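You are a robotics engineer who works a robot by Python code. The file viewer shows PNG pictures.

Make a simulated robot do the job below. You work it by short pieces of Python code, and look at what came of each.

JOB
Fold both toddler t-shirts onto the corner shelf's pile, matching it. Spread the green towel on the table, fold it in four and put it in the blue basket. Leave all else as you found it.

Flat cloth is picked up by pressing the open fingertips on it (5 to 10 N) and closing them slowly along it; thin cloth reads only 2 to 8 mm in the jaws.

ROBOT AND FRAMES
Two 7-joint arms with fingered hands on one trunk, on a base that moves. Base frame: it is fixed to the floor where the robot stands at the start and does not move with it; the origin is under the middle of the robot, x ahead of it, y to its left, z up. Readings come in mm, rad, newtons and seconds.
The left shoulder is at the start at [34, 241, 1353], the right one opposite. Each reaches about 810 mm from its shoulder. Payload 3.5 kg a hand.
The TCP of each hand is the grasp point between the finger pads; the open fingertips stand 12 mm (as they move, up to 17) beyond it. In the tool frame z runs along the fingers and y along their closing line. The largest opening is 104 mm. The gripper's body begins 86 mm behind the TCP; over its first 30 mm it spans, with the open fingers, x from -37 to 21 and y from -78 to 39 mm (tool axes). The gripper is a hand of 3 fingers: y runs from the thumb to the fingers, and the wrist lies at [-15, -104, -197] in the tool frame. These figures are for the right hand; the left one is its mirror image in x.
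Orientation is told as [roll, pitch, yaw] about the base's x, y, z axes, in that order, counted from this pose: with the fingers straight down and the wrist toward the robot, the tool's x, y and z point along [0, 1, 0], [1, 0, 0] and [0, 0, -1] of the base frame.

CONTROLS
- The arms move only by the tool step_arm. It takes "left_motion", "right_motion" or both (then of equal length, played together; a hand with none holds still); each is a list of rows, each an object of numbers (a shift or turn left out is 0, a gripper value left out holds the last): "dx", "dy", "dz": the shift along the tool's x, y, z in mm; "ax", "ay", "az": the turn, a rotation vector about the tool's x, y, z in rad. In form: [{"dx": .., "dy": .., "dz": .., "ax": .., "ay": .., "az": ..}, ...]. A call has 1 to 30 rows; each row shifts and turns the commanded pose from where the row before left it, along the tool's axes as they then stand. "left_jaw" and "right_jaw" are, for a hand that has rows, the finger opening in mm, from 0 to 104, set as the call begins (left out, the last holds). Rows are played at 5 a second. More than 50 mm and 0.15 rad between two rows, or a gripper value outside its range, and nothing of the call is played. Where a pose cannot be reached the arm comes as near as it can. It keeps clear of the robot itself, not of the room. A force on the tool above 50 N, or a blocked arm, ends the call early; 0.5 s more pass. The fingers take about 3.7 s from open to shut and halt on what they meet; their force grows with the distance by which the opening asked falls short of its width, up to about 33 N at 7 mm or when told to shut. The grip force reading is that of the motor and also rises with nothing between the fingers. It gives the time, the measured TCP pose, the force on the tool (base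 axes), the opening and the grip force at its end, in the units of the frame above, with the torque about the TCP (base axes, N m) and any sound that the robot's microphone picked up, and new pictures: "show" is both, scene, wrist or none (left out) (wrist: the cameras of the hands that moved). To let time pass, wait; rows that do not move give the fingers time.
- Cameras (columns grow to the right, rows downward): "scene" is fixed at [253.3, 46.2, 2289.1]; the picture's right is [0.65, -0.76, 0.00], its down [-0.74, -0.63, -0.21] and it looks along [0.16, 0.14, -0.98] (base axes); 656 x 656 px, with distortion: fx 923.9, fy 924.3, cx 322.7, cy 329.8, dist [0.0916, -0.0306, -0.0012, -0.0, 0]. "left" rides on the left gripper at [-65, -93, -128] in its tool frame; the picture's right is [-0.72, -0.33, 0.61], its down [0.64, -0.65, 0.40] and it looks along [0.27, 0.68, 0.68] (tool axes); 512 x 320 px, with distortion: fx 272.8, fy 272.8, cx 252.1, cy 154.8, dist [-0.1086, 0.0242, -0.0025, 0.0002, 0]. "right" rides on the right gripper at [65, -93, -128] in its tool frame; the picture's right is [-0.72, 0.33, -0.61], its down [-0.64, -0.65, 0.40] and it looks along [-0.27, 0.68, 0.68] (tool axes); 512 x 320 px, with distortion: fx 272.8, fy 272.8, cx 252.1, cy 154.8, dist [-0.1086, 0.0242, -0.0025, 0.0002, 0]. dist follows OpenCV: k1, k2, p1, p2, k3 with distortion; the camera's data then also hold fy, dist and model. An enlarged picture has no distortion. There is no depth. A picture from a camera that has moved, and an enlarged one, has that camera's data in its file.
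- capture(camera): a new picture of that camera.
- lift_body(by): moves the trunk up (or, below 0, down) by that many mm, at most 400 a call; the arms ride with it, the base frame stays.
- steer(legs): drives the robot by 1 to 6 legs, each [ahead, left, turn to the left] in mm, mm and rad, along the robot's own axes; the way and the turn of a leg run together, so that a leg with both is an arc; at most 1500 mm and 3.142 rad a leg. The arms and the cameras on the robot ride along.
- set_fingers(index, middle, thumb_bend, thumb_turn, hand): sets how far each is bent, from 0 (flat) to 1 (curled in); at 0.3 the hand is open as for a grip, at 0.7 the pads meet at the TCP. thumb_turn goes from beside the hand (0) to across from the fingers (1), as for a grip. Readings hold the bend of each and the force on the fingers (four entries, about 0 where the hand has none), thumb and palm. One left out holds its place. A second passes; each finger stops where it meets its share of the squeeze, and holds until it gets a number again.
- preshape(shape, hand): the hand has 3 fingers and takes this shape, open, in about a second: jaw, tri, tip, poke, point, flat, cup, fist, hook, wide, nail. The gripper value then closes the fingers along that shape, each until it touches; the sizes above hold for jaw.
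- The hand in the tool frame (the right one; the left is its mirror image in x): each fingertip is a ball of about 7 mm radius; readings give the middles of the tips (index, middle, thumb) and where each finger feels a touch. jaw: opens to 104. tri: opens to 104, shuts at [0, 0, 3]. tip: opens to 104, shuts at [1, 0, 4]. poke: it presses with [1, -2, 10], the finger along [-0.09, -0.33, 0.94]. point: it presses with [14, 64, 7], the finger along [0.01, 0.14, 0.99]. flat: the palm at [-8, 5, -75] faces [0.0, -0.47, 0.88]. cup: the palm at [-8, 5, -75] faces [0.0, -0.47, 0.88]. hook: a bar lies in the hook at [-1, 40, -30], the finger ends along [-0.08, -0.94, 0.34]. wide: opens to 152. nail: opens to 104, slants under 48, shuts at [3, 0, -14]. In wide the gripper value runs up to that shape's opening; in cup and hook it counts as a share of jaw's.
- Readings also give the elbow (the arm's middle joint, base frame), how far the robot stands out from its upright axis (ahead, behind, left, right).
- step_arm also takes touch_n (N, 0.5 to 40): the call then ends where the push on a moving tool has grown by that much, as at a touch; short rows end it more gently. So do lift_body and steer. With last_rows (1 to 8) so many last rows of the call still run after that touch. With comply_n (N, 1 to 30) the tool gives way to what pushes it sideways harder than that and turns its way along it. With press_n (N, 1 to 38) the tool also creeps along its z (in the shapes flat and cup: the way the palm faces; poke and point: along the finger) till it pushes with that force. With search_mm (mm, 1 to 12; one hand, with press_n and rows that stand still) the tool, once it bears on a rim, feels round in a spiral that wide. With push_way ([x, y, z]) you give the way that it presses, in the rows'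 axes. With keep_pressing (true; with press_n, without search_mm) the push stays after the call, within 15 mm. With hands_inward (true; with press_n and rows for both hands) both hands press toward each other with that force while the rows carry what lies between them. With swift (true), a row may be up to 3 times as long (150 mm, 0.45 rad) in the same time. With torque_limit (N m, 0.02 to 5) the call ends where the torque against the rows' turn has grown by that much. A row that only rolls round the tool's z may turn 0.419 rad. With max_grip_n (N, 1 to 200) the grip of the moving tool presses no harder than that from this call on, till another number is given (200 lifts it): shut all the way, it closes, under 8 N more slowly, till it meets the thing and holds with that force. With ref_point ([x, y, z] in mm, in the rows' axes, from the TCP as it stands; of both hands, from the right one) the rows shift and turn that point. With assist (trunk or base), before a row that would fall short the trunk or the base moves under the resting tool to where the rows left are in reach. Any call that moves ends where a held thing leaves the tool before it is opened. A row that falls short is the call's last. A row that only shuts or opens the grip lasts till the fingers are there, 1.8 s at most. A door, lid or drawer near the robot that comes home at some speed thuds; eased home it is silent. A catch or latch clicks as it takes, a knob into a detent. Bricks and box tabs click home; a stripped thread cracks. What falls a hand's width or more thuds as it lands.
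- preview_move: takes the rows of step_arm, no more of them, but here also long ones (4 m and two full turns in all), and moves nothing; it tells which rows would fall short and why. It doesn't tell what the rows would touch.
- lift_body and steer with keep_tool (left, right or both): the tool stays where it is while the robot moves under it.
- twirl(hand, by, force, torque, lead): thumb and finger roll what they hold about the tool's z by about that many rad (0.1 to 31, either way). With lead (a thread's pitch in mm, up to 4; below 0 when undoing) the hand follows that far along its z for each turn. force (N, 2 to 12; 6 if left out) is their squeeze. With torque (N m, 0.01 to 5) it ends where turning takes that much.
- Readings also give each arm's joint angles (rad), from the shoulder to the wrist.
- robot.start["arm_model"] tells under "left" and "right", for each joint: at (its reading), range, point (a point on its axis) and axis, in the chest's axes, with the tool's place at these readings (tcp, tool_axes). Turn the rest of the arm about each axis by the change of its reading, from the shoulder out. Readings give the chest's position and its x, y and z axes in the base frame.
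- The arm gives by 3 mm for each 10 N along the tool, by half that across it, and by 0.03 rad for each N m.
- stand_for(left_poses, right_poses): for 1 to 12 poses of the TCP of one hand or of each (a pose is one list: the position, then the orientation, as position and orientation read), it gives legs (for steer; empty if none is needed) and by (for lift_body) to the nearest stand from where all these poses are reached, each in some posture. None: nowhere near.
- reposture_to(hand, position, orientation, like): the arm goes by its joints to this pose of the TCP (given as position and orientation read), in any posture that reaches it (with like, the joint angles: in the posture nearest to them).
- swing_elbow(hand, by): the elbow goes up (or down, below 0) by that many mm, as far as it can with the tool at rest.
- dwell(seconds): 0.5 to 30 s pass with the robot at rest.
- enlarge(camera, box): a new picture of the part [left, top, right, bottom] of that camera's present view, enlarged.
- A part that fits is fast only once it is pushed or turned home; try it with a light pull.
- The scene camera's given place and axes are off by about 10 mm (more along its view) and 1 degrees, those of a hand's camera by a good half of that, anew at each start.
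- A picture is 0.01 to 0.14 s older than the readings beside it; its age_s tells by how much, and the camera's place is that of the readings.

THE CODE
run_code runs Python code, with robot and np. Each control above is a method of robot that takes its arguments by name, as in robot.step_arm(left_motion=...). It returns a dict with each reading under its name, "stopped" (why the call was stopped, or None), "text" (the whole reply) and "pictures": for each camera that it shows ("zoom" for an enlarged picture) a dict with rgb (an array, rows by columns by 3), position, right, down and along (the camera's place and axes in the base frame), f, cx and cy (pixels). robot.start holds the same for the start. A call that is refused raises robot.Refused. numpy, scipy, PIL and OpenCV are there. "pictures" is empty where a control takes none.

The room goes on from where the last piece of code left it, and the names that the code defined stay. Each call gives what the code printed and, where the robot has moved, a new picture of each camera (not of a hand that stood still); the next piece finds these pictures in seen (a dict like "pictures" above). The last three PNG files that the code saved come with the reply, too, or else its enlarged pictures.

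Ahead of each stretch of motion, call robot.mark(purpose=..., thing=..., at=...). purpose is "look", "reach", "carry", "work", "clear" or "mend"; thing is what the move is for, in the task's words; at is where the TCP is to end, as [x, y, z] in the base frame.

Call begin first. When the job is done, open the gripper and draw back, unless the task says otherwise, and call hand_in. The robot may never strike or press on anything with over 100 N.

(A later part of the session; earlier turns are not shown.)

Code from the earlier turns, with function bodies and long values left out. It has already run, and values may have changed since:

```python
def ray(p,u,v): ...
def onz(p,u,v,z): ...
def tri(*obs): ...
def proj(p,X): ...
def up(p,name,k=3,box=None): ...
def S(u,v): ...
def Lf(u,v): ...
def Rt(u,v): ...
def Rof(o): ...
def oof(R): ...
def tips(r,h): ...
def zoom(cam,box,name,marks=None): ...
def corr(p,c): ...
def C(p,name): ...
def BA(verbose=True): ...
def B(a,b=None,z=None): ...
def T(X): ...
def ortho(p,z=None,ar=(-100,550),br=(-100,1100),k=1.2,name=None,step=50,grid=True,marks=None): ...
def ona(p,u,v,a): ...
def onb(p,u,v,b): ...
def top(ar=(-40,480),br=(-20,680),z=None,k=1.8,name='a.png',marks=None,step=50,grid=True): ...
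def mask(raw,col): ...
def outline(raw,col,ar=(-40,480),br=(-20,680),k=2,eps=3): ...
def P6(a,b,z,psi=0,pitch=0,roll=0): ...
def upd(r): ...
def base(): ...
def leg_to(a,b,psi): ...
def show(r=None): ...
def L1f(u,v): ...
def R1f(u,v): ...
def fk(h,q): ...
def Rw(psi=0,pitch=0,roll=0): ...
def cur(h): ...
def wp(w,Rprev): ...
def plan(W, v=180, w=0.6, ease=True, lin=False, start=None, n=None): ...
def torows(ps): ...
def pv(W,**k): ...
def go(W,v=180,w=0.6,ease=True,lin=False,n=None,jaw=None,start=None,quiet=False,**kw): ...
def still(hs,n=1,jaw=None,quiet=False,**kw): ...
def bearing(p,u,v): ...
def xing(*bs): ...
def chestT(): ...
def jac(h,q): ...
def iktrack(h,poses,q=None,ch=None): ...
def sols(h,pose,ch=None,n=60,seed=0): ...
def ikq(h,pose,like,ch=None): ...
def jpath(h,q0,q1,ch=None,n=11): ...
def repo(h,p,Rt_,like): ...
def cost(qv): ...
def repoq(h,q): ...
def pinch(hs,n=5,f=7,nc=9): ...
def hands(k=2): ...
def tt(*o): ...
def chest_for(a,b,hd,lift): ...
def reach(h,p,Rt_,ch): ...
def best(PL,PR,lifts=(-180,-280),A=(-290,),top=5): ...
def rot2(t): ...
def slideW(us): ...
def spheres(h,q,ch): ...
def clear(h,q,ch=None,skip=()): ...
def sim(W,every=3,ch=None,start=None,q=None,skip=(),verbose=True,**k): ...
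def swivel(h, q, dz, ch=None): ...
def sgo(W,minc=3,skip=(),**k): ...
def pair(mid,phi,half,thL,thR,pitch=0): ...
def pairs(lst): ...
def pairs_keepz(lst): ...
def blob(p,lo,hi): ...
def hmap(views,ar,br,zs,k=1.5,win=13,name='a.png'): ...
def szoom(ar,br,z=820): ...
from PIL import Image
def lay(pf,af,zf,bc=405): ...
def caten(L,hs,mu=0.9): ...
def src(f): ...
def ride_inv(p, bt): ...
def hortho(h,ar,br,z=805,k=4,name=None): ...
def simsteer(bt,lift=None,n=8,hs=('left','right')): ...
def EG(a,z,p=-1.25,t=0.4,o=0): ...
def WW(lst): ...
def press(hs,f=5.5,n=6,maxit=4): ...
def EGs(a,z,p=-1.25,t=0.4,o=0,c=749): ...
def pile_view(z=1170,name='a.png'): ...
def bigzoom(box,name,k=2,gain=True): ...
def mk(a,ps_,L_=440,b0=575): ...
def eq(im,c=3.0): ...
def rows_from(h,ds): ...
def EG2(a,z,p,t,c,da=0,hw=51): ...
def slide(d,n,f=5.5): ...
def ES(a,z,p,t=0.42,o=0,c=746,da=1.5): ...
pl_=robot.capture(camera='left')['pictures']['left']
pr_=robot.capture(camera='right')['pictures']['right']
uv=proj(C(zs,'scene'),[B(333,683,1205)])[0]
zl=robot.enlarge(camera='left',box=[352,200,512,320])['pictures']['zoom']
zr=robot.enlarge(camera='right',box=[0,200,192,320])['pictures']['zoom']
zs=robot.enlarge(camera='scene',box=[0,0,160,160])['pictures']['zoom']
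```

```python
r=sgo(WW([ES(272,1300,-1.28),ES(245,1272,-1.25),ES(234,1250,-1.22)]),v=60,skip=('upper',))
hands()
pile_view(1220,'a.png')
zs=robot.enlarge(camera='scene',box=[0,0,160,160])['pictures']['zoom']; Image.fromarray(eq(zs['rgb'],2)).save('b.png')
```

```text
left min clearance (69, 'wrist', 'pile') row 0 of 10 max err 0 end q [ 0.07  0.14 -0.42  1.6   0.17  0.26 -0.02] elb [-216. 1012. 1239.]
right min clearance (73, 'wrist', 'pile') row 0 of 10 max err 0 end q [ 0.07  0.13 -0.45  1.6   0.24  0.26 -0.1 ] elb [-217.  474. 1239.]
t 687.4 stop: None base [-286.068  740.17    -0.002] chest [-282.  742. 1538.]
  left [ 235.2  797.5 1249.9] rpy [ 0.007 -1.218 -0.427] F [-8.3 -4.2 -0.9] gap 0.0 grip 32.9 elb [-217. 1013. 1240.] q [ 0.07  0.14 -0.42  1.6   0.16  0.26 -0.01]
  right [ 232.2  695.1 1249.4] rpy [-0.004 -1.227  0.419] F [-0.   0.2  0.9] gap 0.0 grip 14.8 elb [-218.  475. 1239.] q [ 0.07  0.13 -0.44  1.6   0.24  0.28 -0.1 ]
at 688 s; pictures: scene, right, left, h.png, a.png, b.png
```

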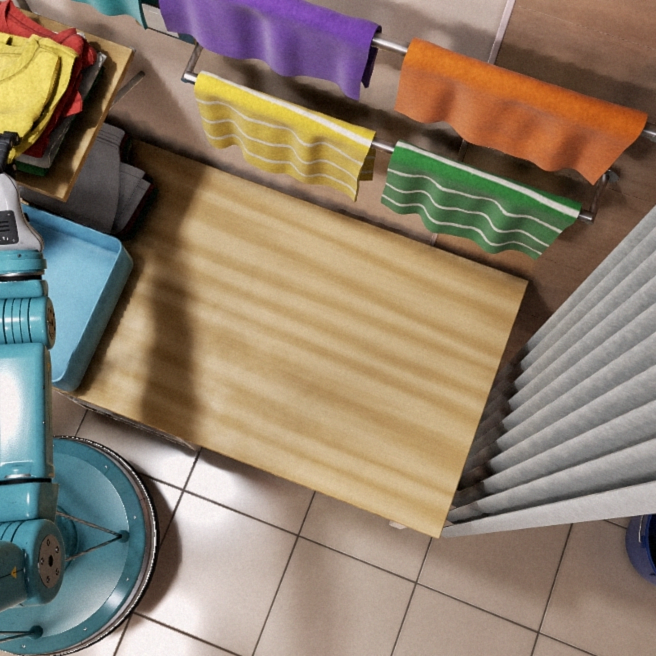

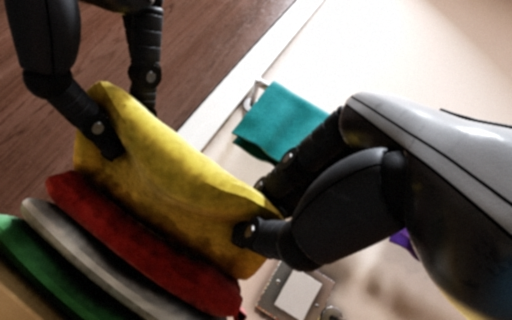

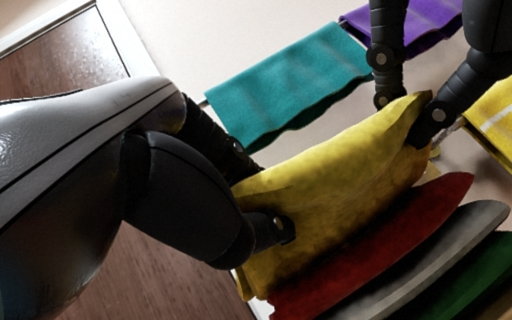

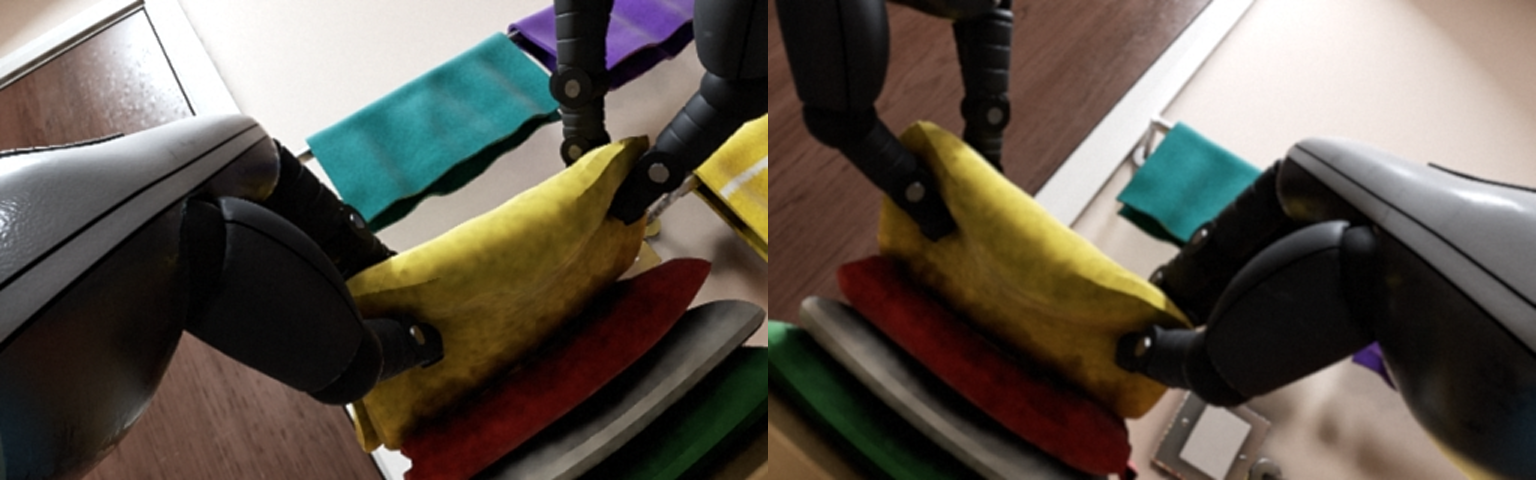

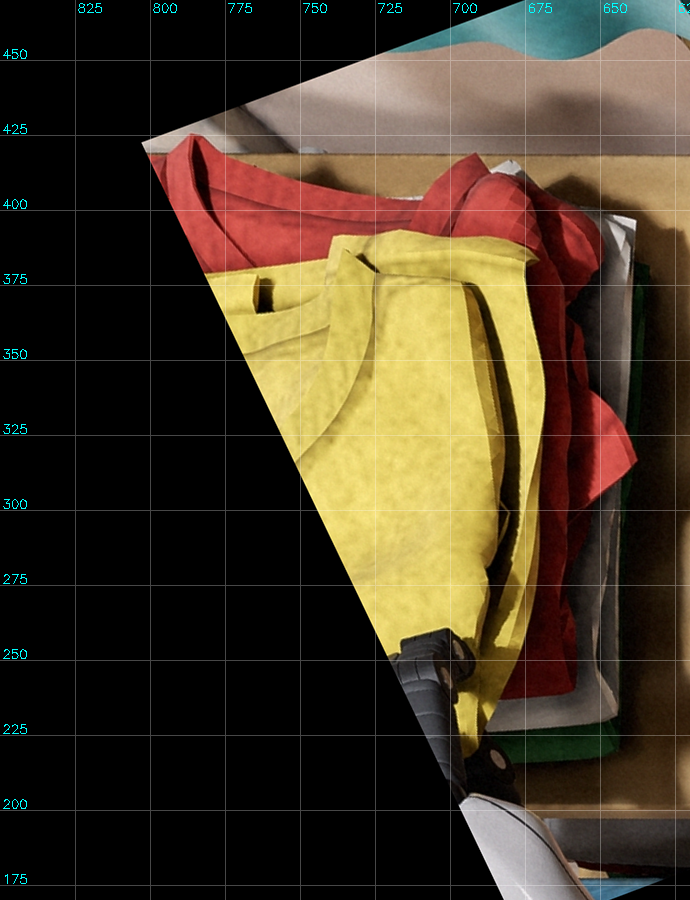

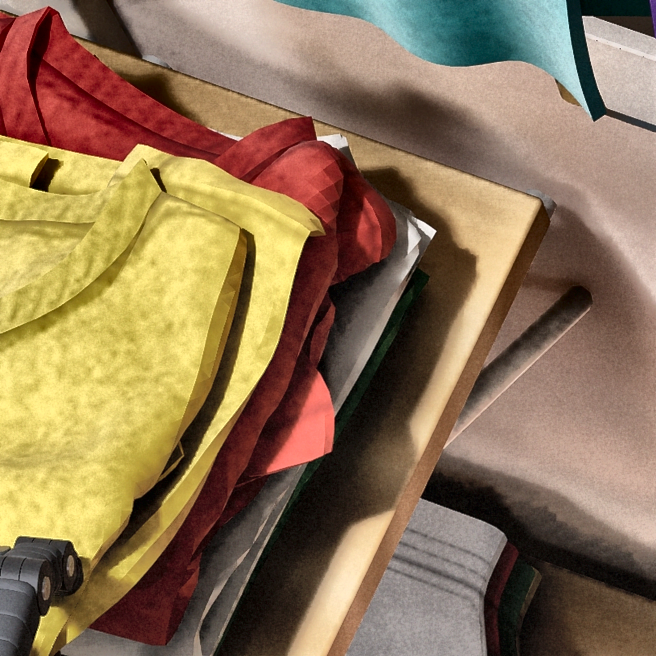

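```python
r=sgo(WW([ES(254,1248,-1.22,da=4,c=745.5),ES(274,1249,-1.22,da=5.5,c=745)]),v=40,skip=('upper',))
hands()
pile_view(1225,'a.png')
zs=robot.enlarge(camera='scene',box=[0,0,160,160])['pictures']['zoom']; Image.fromarray(eq(zs['rgb'],2)).save('b.png')
```

```text
left min clearance (43, 'hand', 'pile') row 7 of 7 max err 0 end q [ 0.22  0.12 -0.44  1.42  0.17  0.3   0.02] elb [-173. 1006. 1249.]
right min clearance (50, 'hand', 'pile') row 7 of 7 max err 0 end q [ 0.19  0.12 -0.46  1.46  0.25  0.29 -0.06] elb [-182.  477. 1247.]
t 689.7 stop: None base [-286.068  740.17    -0.002] chest [-282.  742. 1538.]
  left [ 279.5  796.2 1248.9] rpy [-0.012 -1.213 -0.412] F [-9.  -4.3 -0.8] gap 0.0 grip 32.9 elb [-173. 1007. 1249.] q [ 0.22  0.12 -0.44  1.42  0.18  0.29  0.03]
  right [ 268.8  694.3 1249.5] rpy [ 0.002 -1.218  0.426] F [0.  0.9 0.9] gap 0.0 grip 14.8 elb [-181.  475. 1247.] q [ 0.19  0.13 -0.46  1.46  0.25  0.29 -0.05]
at 690 s; pictures: scene, right, left, h.png, a.png, b.png
```

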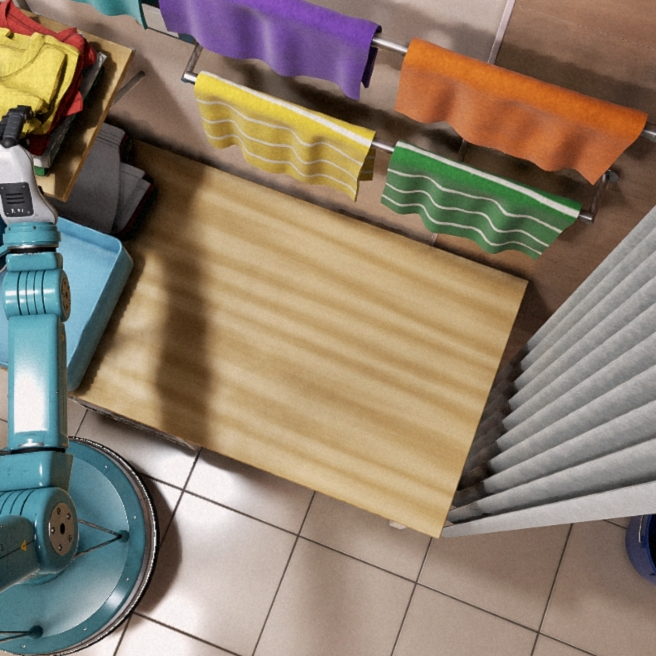

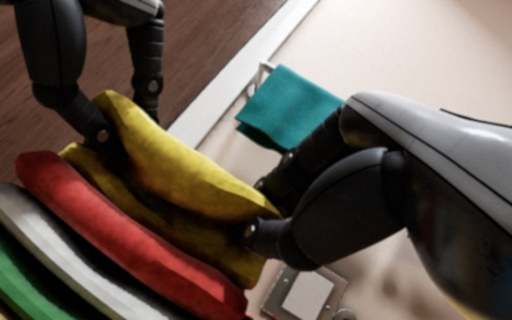

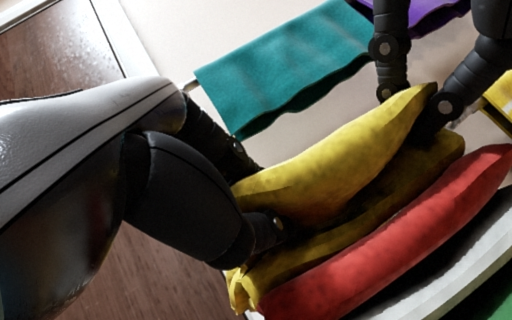

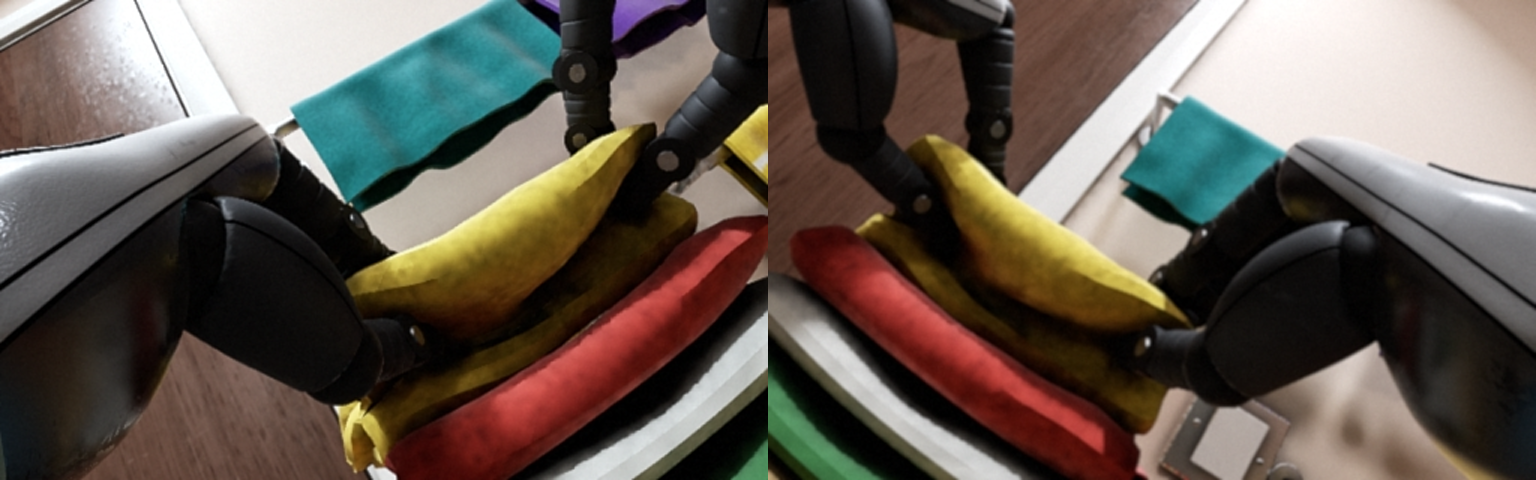

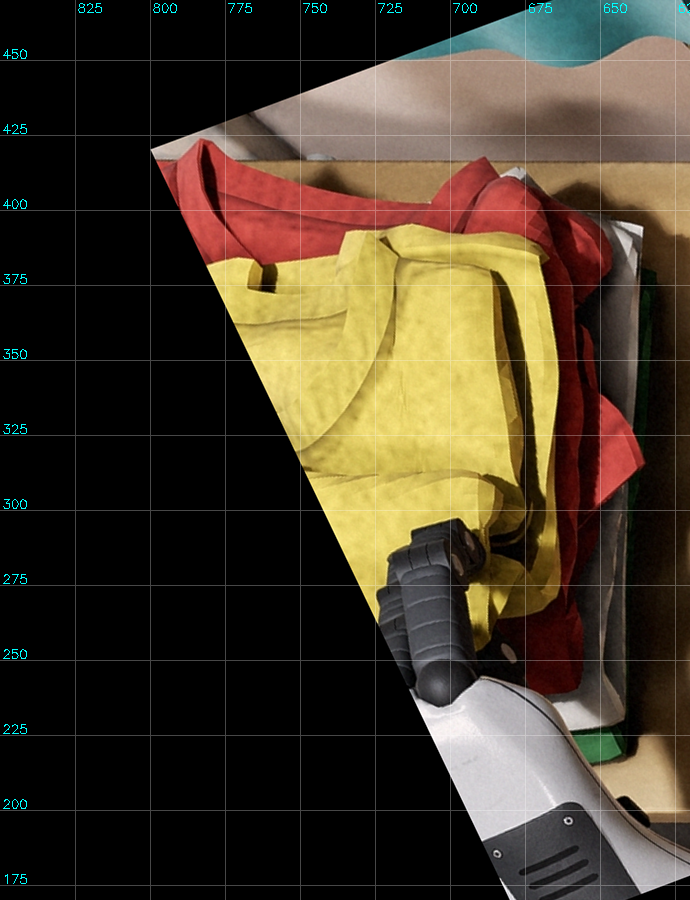

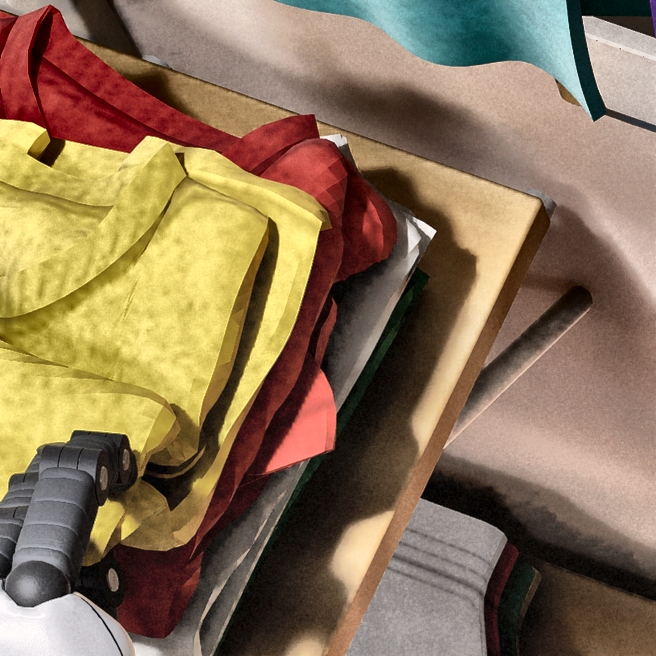

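```python
robot.mark(purpose='mend',thing='yellow t-shirt',at=list(B(410,788,1394)))
r=sgo(WW([ES(272,1300,-1.28,da=3),ES(305,1365,-1.33,da=2,c=742),ES(350,1398,-1.38,da=2,c=739),ES(385,1397,-1.4,da=2,c=738),ES(408,1394,-1.4,da=2,c=737)]),v=85,skip=('upper',))
hands()
pile_view(1240,'a.png')
zs=robot.enlarge(camera='scene',box=[0,0,160,160])['pictures']['zoom']; Image.fromarray(eq(zs['rgb'],2)).save('b.png')
```

```text
left min clearance (44, 'hand', 'pile') row 0 of 16 max err 0 end q [ 0.73  0.04 -0.47  0.99  0.22  0.4   0.13] elb [ -42.  981. 1330.]
right min clearance (50, 'hand', 'pile') row 0 of 16 max err 0 end q [ 0.72  0.09 -0.51  1.04  0.31  0.39  0.08] elb [ -45.  490. 1327.]
t 693.4 stop: None base [-286.068  740.17    -0.002] chest [-282.  742. 1538.]
  left [ 408.6  788.3 1395.7] rpy [ 0.009 -1.402 -0.425] F [-10.   -5.1  -1.4] gap 0.0 grip 32.8 elb [ -43.  980. 1328.] q [ 0.73  0.03 -0.46  1.    0.21  0.39  0.13]
  right [ 405.5  685.6 1393.5] rpy [-0.042 -1.398  0.454] F [-0.5  0.5  1.2] gap 0.0 grip 14.4 elb [ -46.  492. 1325.] q [ 0.71  0.08 -0.5   1.04  0.3   0.38  0.08]
at 694 s; pictures: scene, right, left, h.png, a.png, b.png
```

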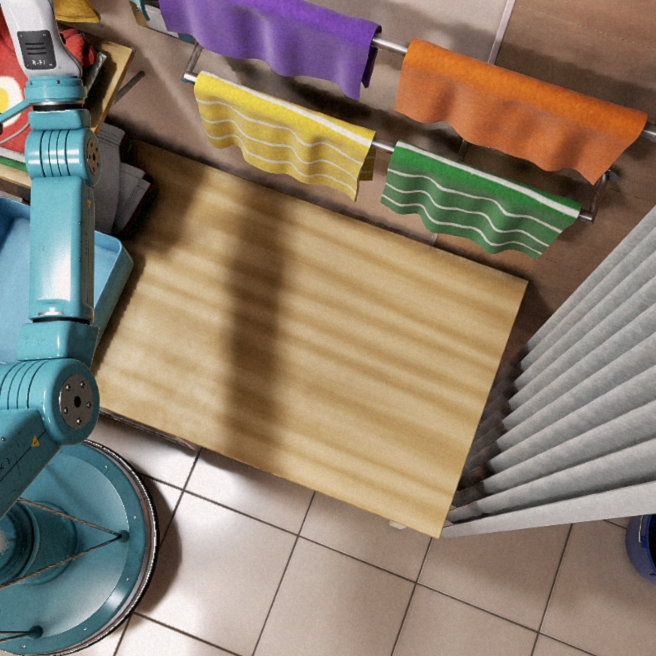

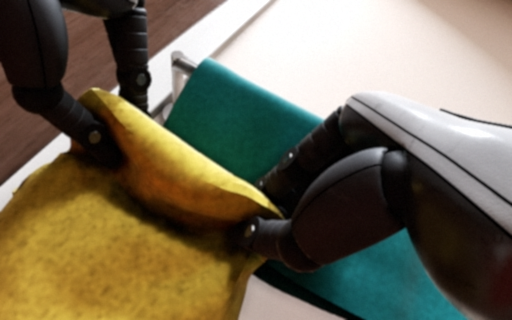

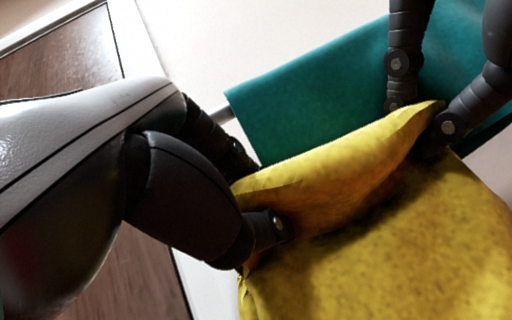

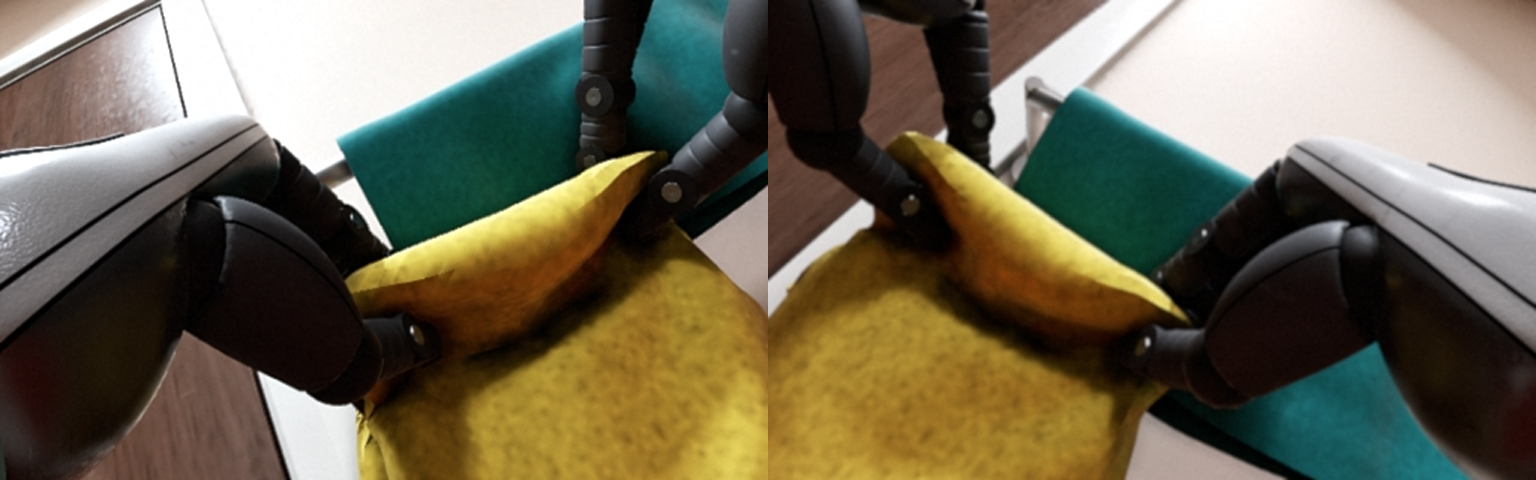

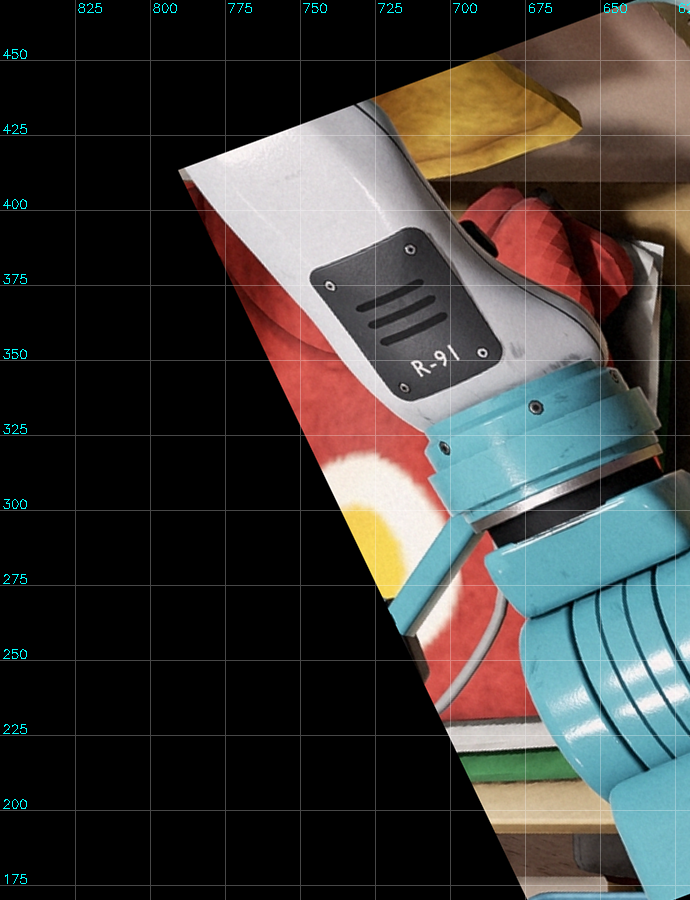

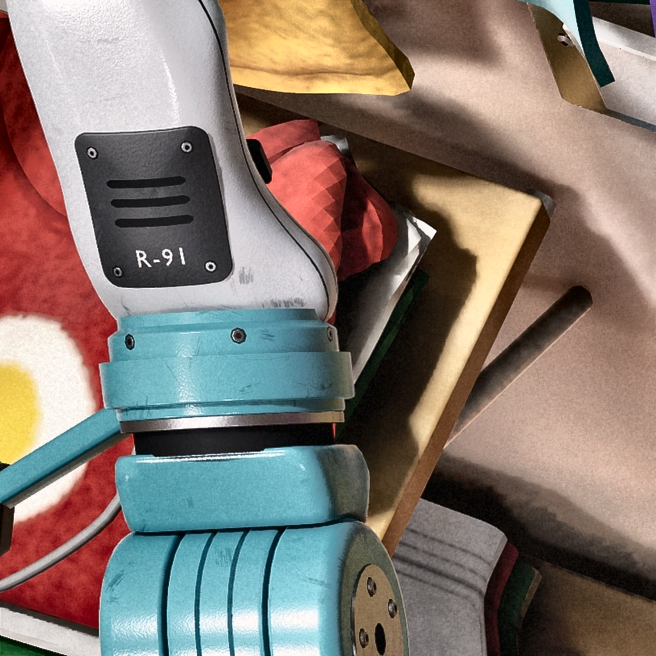

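```python
robot.mark(purpose='carry',thing='yellow t-shirt',at=list(B(268,797,1250)))
r=sgo(WW([ES(408,1374,-1.38,da=2,c=738),ES(399,1358,-1.36,da=2,c=739),ES(372,1344,-1.34,da=3,c=741),ES(335,1325,-1.3,da=3,c=743),ES(302,1302,-1.28,da=4,c=745)]),v=60,skip=('upper',))
hands()
pile_view(1220,'a.png')
zs=robot.enlarge(camera='scene',box=[0,0,160,160])['pictures']['zoom']; Image.fromarray(eq(zs['rgb'],2)).save('b.png')
```

```text
left min clearance (43, 'wrist', 'pile') row 4 of 14 max err 0 end q [ 0.31  0.11 -0.43  1.44  0.19  0.26  0.04] elb [-147. 1005. 1258.]
right min clearance (51, 'cam', 'pile') row 6 of 14 max err 0 end q [ 0.29  0.11 -0.45  1.47  0.27  0.25 -0.05] elb [-153.  480. 1256.]
t 697.6 stop: None base [-286.068  740.17    -0.002] chest [-282.  742. 1538.]
  left [ 307.4  796.  1300.9] rpy [-0.016 -1.285 -0.406] F [-8.4 -4.2 -1.3] gap 0.0 grip 33.0 elb [-146. 1005. 1259.] q [ 0.31  0.11 -0.43  1.42  0.18  0.27  0.05]
  right [ 298.2  694.6 1302.3] rpy [ 0.023 -1.278  0.402] F [0.5 0.2 1. ] gap 0.0 grip 15.1 elb [-152.  480. 1256.] q [ 0.29  0.11 -0.45  1.47  0.26  0.24 -0.03]
at 698 s; pictures: scene, right, left, h.png, a.png, b.png
```

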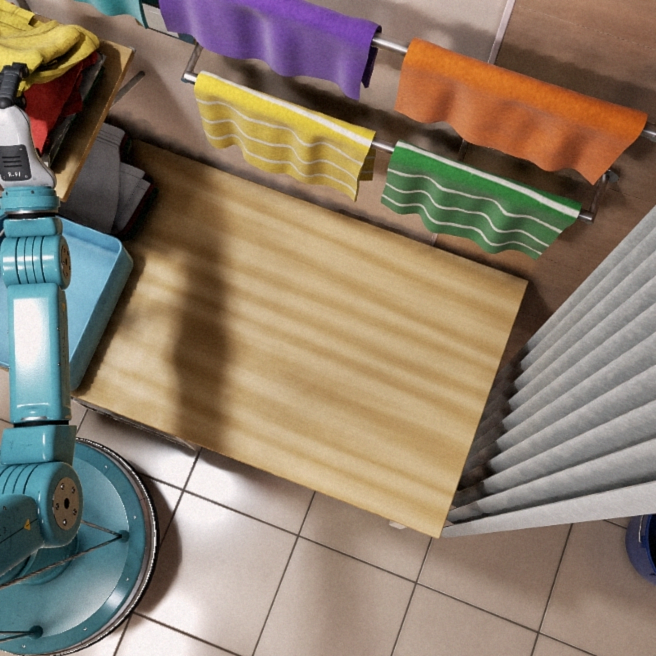

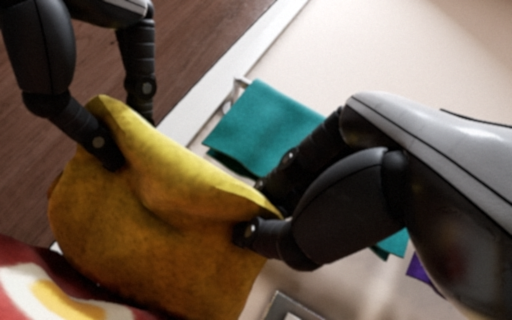

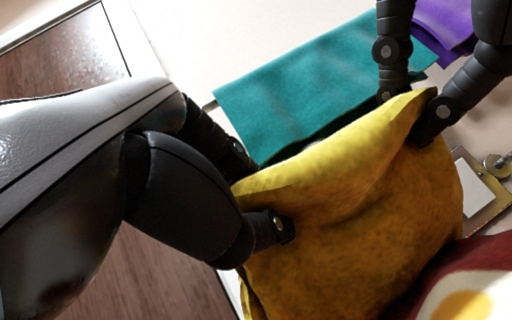

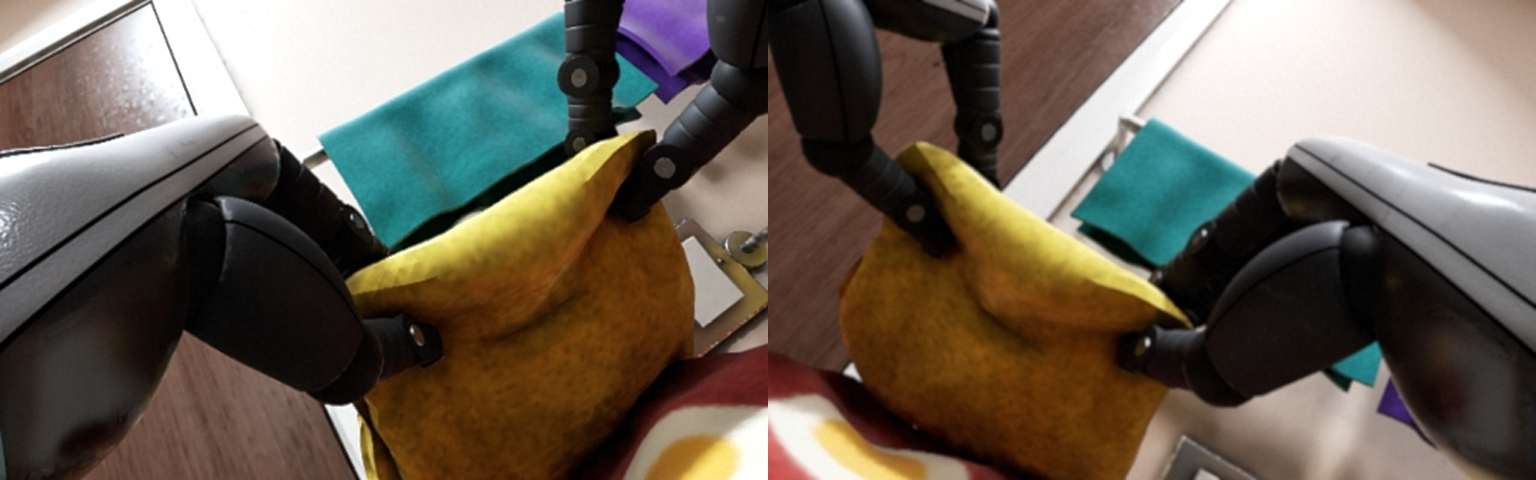

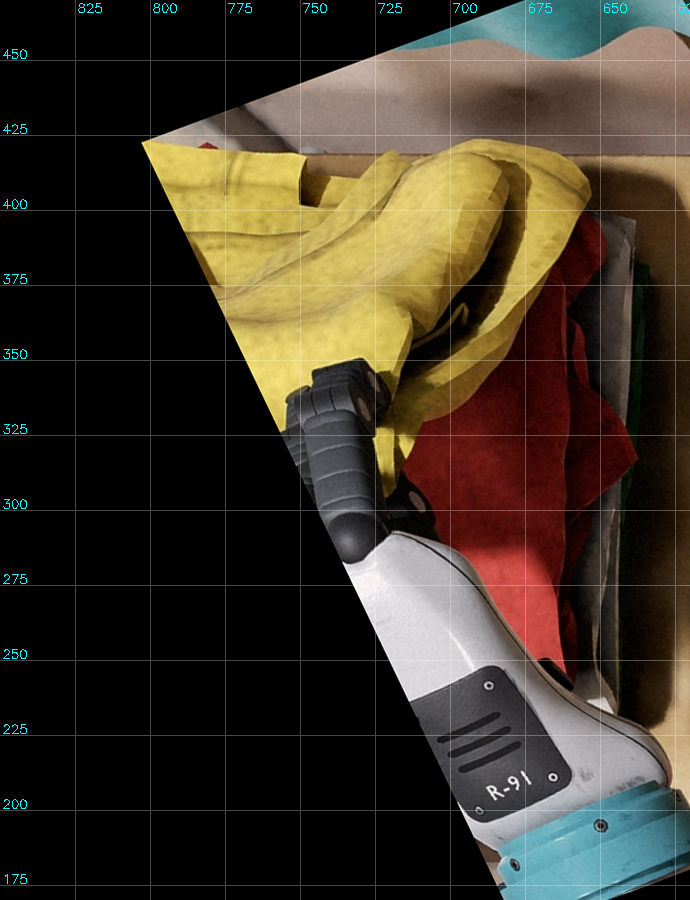

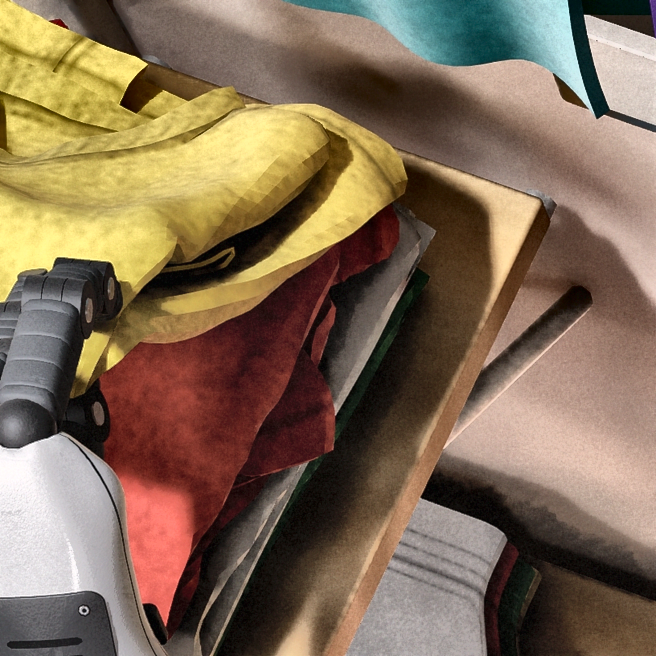

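```python
r=sgo(WW([ES(280,1276,-1.25,da=4,c=747),ES(271,1250,-1.22,da=4,c=748)]),v=50,skip=('upper',))
hands()
pile_view(1228,'a.png')
zs=robot.enlarge(camera='scene',box=[0,0,160,160])['pictures']['zoom']; Image.fromarray(eq(zs['rgb'],2)).save('b.png')
```

```text
left min clearance (47, 'hand', 'pile') row 8 of 8 max err 0 end q [ 0.2   0.13 -0.44  1.45  0.17  0.29  0.03] elb [-178. 1009. 1248.]
right min clearance (51, 'hand', 'pile') row 8 of 8 max err 0 end q [ 0.18  0.12 -0.46  1.47  0.24  0.29 -0.06] elb [-183.  480. 1246.]
t 699.8 stop: None base [-286.068  740.17    -0.002] chest [-282.  742. 1538.]
  left [ 274.4  799.  1250.3] rpy [ 0.016 -1.222 -0.436] F [-8.4 -4.2 -0.6] gap 0.0 grip 32.7 elb [-179. 1010. 1248.] q [ 0.2   0.13 -0.44  1.45  0.17  0.3   0.03]
  right [ 267.5  696.7 1249.7] rpy [-0.007 -1.222  0.424] F [0.3 0.9 1. ] gap 0.0 grip 14.7 elb [-183.  480. 1246.] q [ 0.18  0.11 -0.46  1.46  0.24  0.29 -0.06]
at 700 s; pictures: scene, right, left, h.png, a.png, b.png
```

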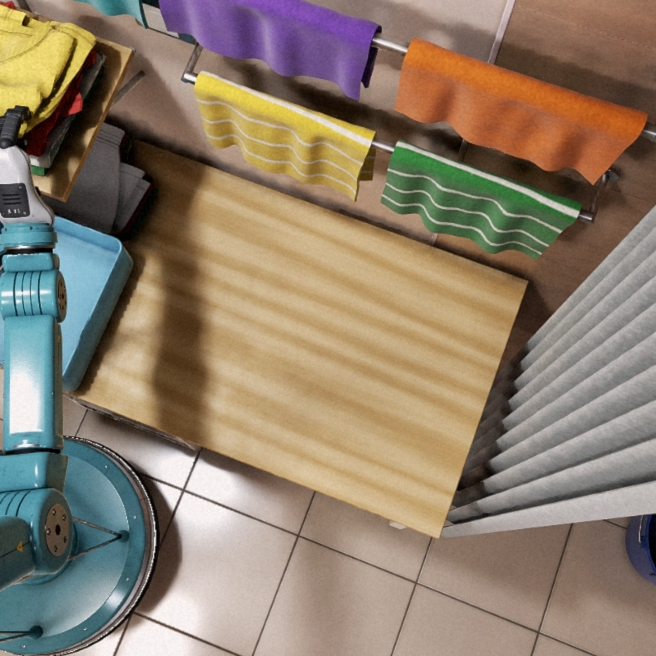

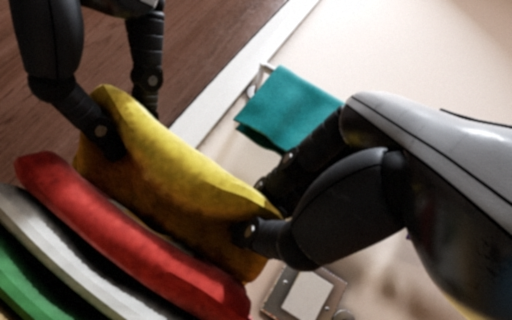

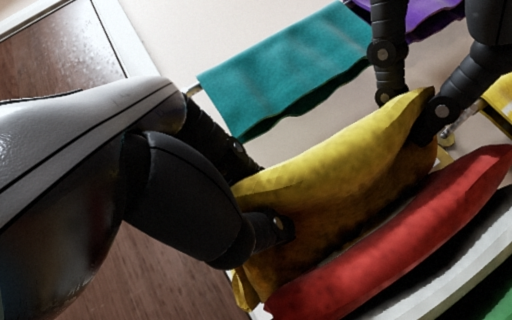

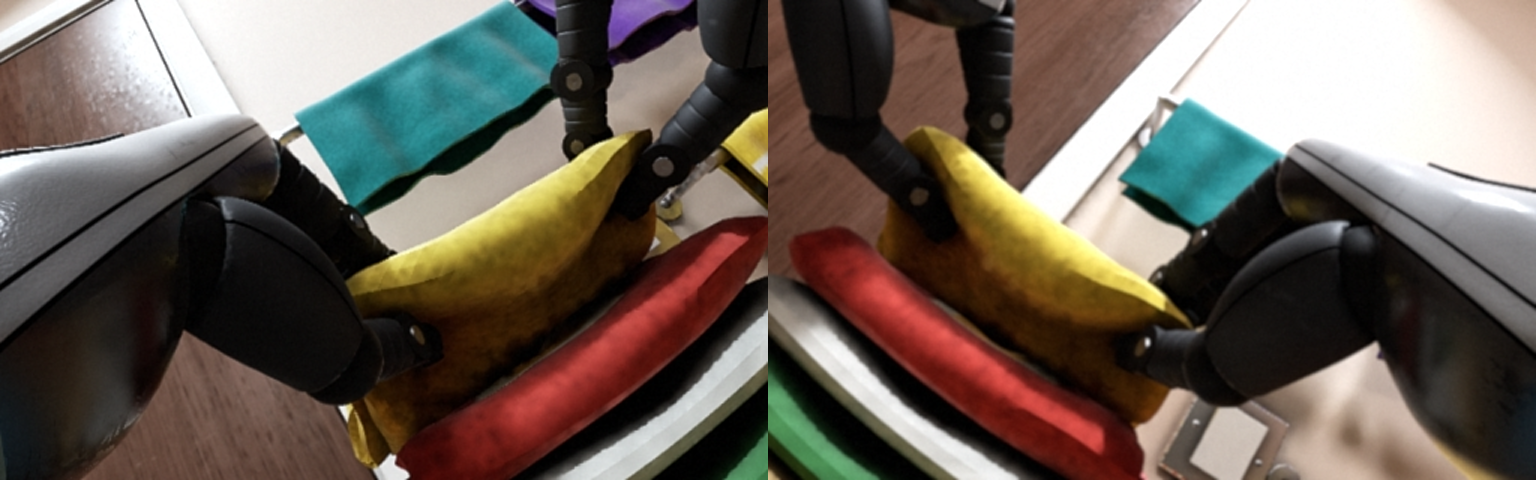

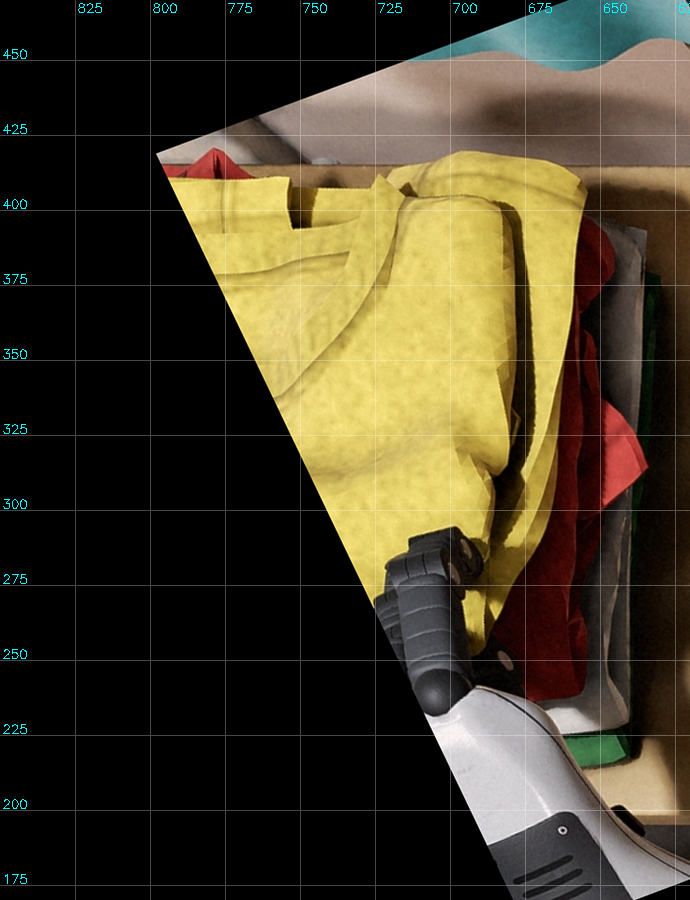

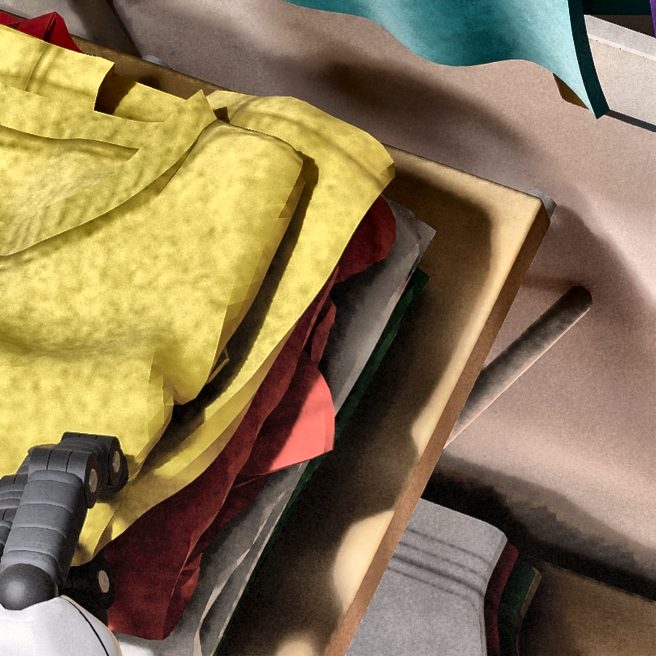

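```python
robot.mark(purpose='clear',thing='yellow t-shirt',at=list(B(170,850,1275)))
r=sgo(WW([ES(269,1257,-1.22,da=4,c=748)]),n=6,ease=False,jaw=30,skip=('upper',),quiet=True)
r=sgo(WW([ES(266,1257,-1.22,o=22,da=4,c=748),ES(260,1258,-1.22,o=48,da=4,c=748)]),v=50,skip=('upper',),quiet=True)
hands()
pile_view(1232,'b.png')
```

```text
left min clearance (47, 'hand', 'pile') row 0 of 6 max err 0 end q [ 0.19  0.13 -0.43  1.48  0.17  0.27  0.03] elb [-181. 1010. 1247.]
right min clearance (50, 'hand', 'pile') row 0 of 6 max err 0 end q [ 0.17  0.12 -0.45  1.5   0.24  0.26 -0.07] elb [-186.  480. 1245.]
left min clearance (53, 'hand', 'pile') row 0 of 6 max err 0 end q [ 0.15  0.26 -0.41  1.55  0.21  0.28  0.09] elb [-192. 1050. 1251.]
right min clearance (58, 'hand', 'pile') row 0 of 6 max err 0 end q [ 0.13  0.25 -0.43  1.58  0.28  0.27  0.  ] elb [-198.  439. 1248.]
at 703 s; pictures: scene, right, left, h.png, b.png
```

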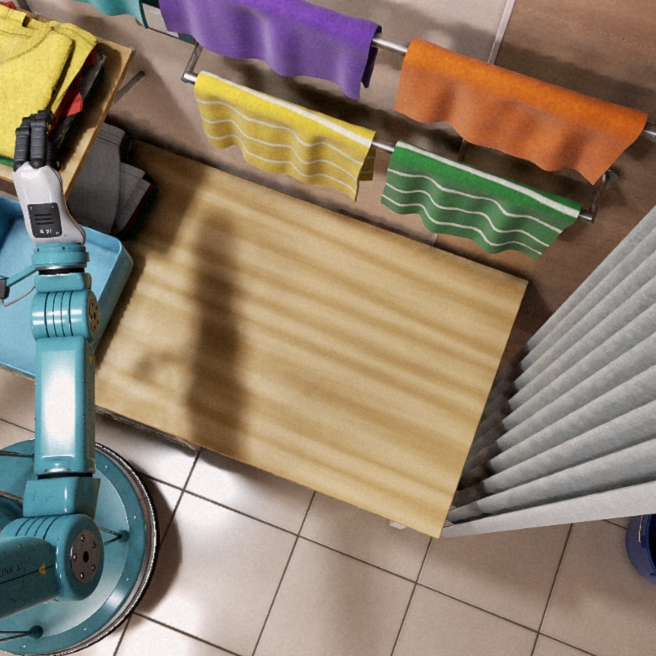

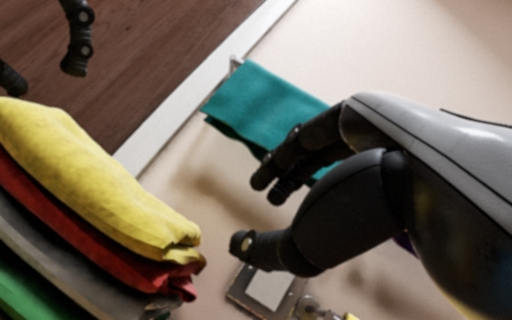

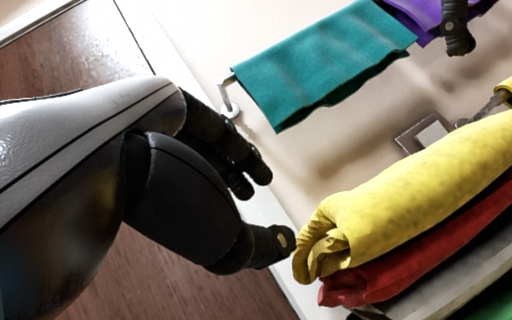

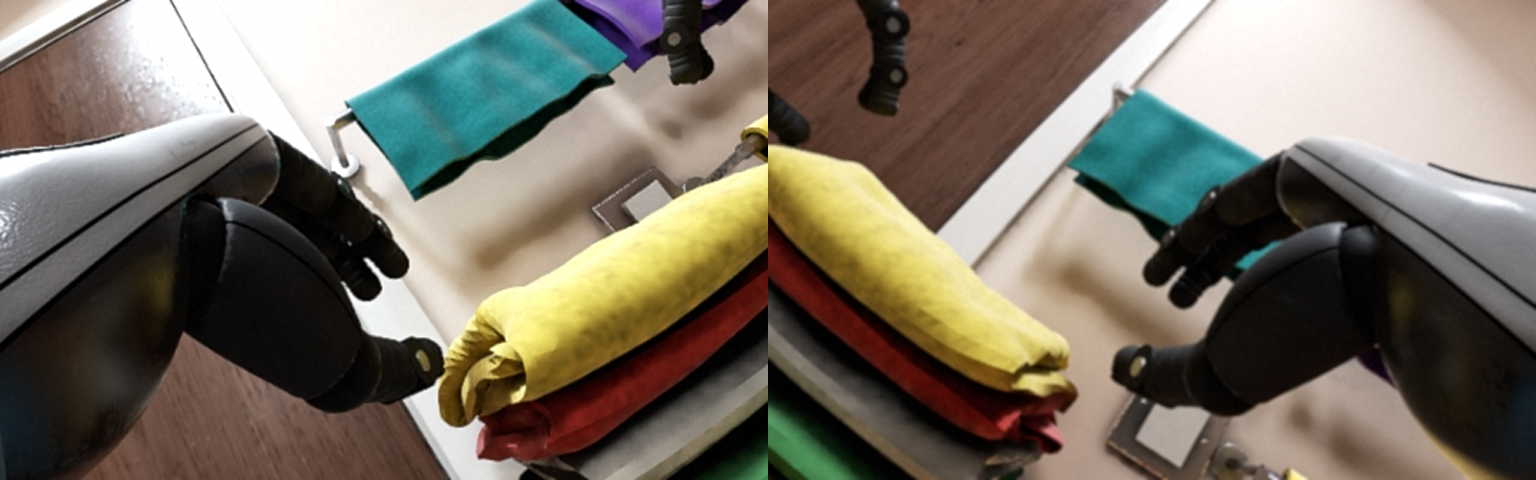

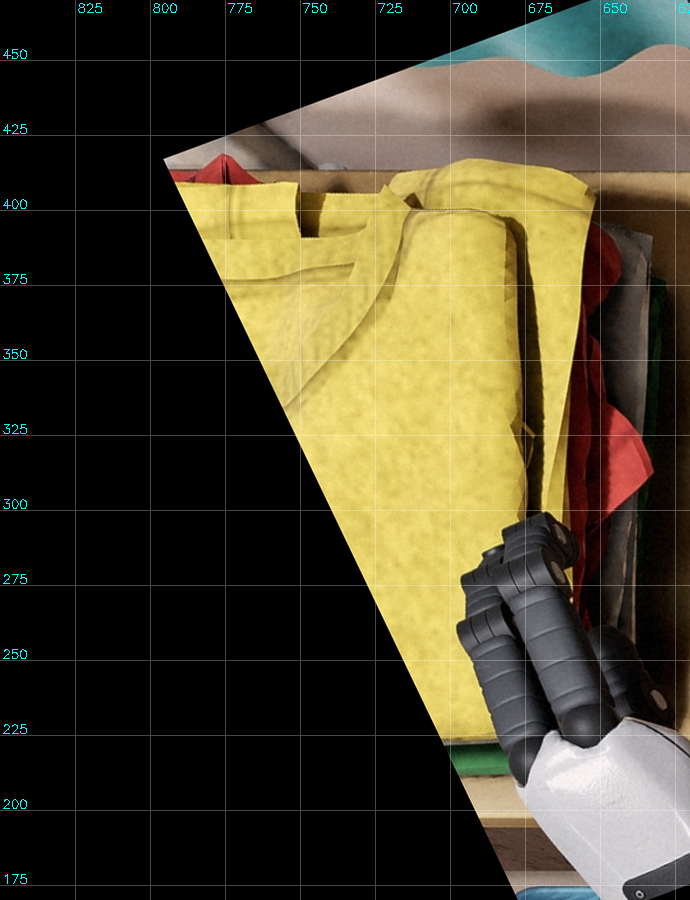

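```python
r=sgo(WW([ES(215,1275,-1.1,o=55,da=2,c=748),ES(150,1325,-0.6,o=50,da=0,c=748)]),v=150,skip=('upper',))
hands()
pile_view(1232,'a.png')
z=zoom('scene',[365,110,605,290],'b.png')
```

```text
left min clearance (76, 'hand', 'pile') row 0 of 7 max err 0 end q [ 0.1   0.28 -0.32  2.4   0.22 -1.13  0.15] elb [-206. 1057. 1249.]
right min clearance (79, 'hand', 'pile') row 0 of 7 max err 0 end q [ 0.08  0.16 -0.3   2.39  0.19 -1.16  0.04] elb [-212.  463. 1241.]
t 705.0 stop: None base [-286.068  740.17    -0.002] chest [-282.  742. 1538.]
  left [ 150.1  848.7 1324.8] rpy [-0.002 -0.602 -0.418] F [-3.7 -1.3 -0.7] gap 31.0 grip 0.1 elb [-209. 1050. 1247.] q [ 0.09  0.25 -0.3   2.4   0.23 -1.13  0.12]
  right [ 150.3  646.9 1325.5] rpy [ 0.005 -0.6    0.412] F [-0.6  0.2 -1.1] gap 30.1 grip 0.2 elb [-205.  443. 1246.] q [ 0.1   0.23 -0.34  2.39  0.18 -1.14  0.14]
at 705 s; pictures: scene, right, left, h.png, a.png, b.png
```

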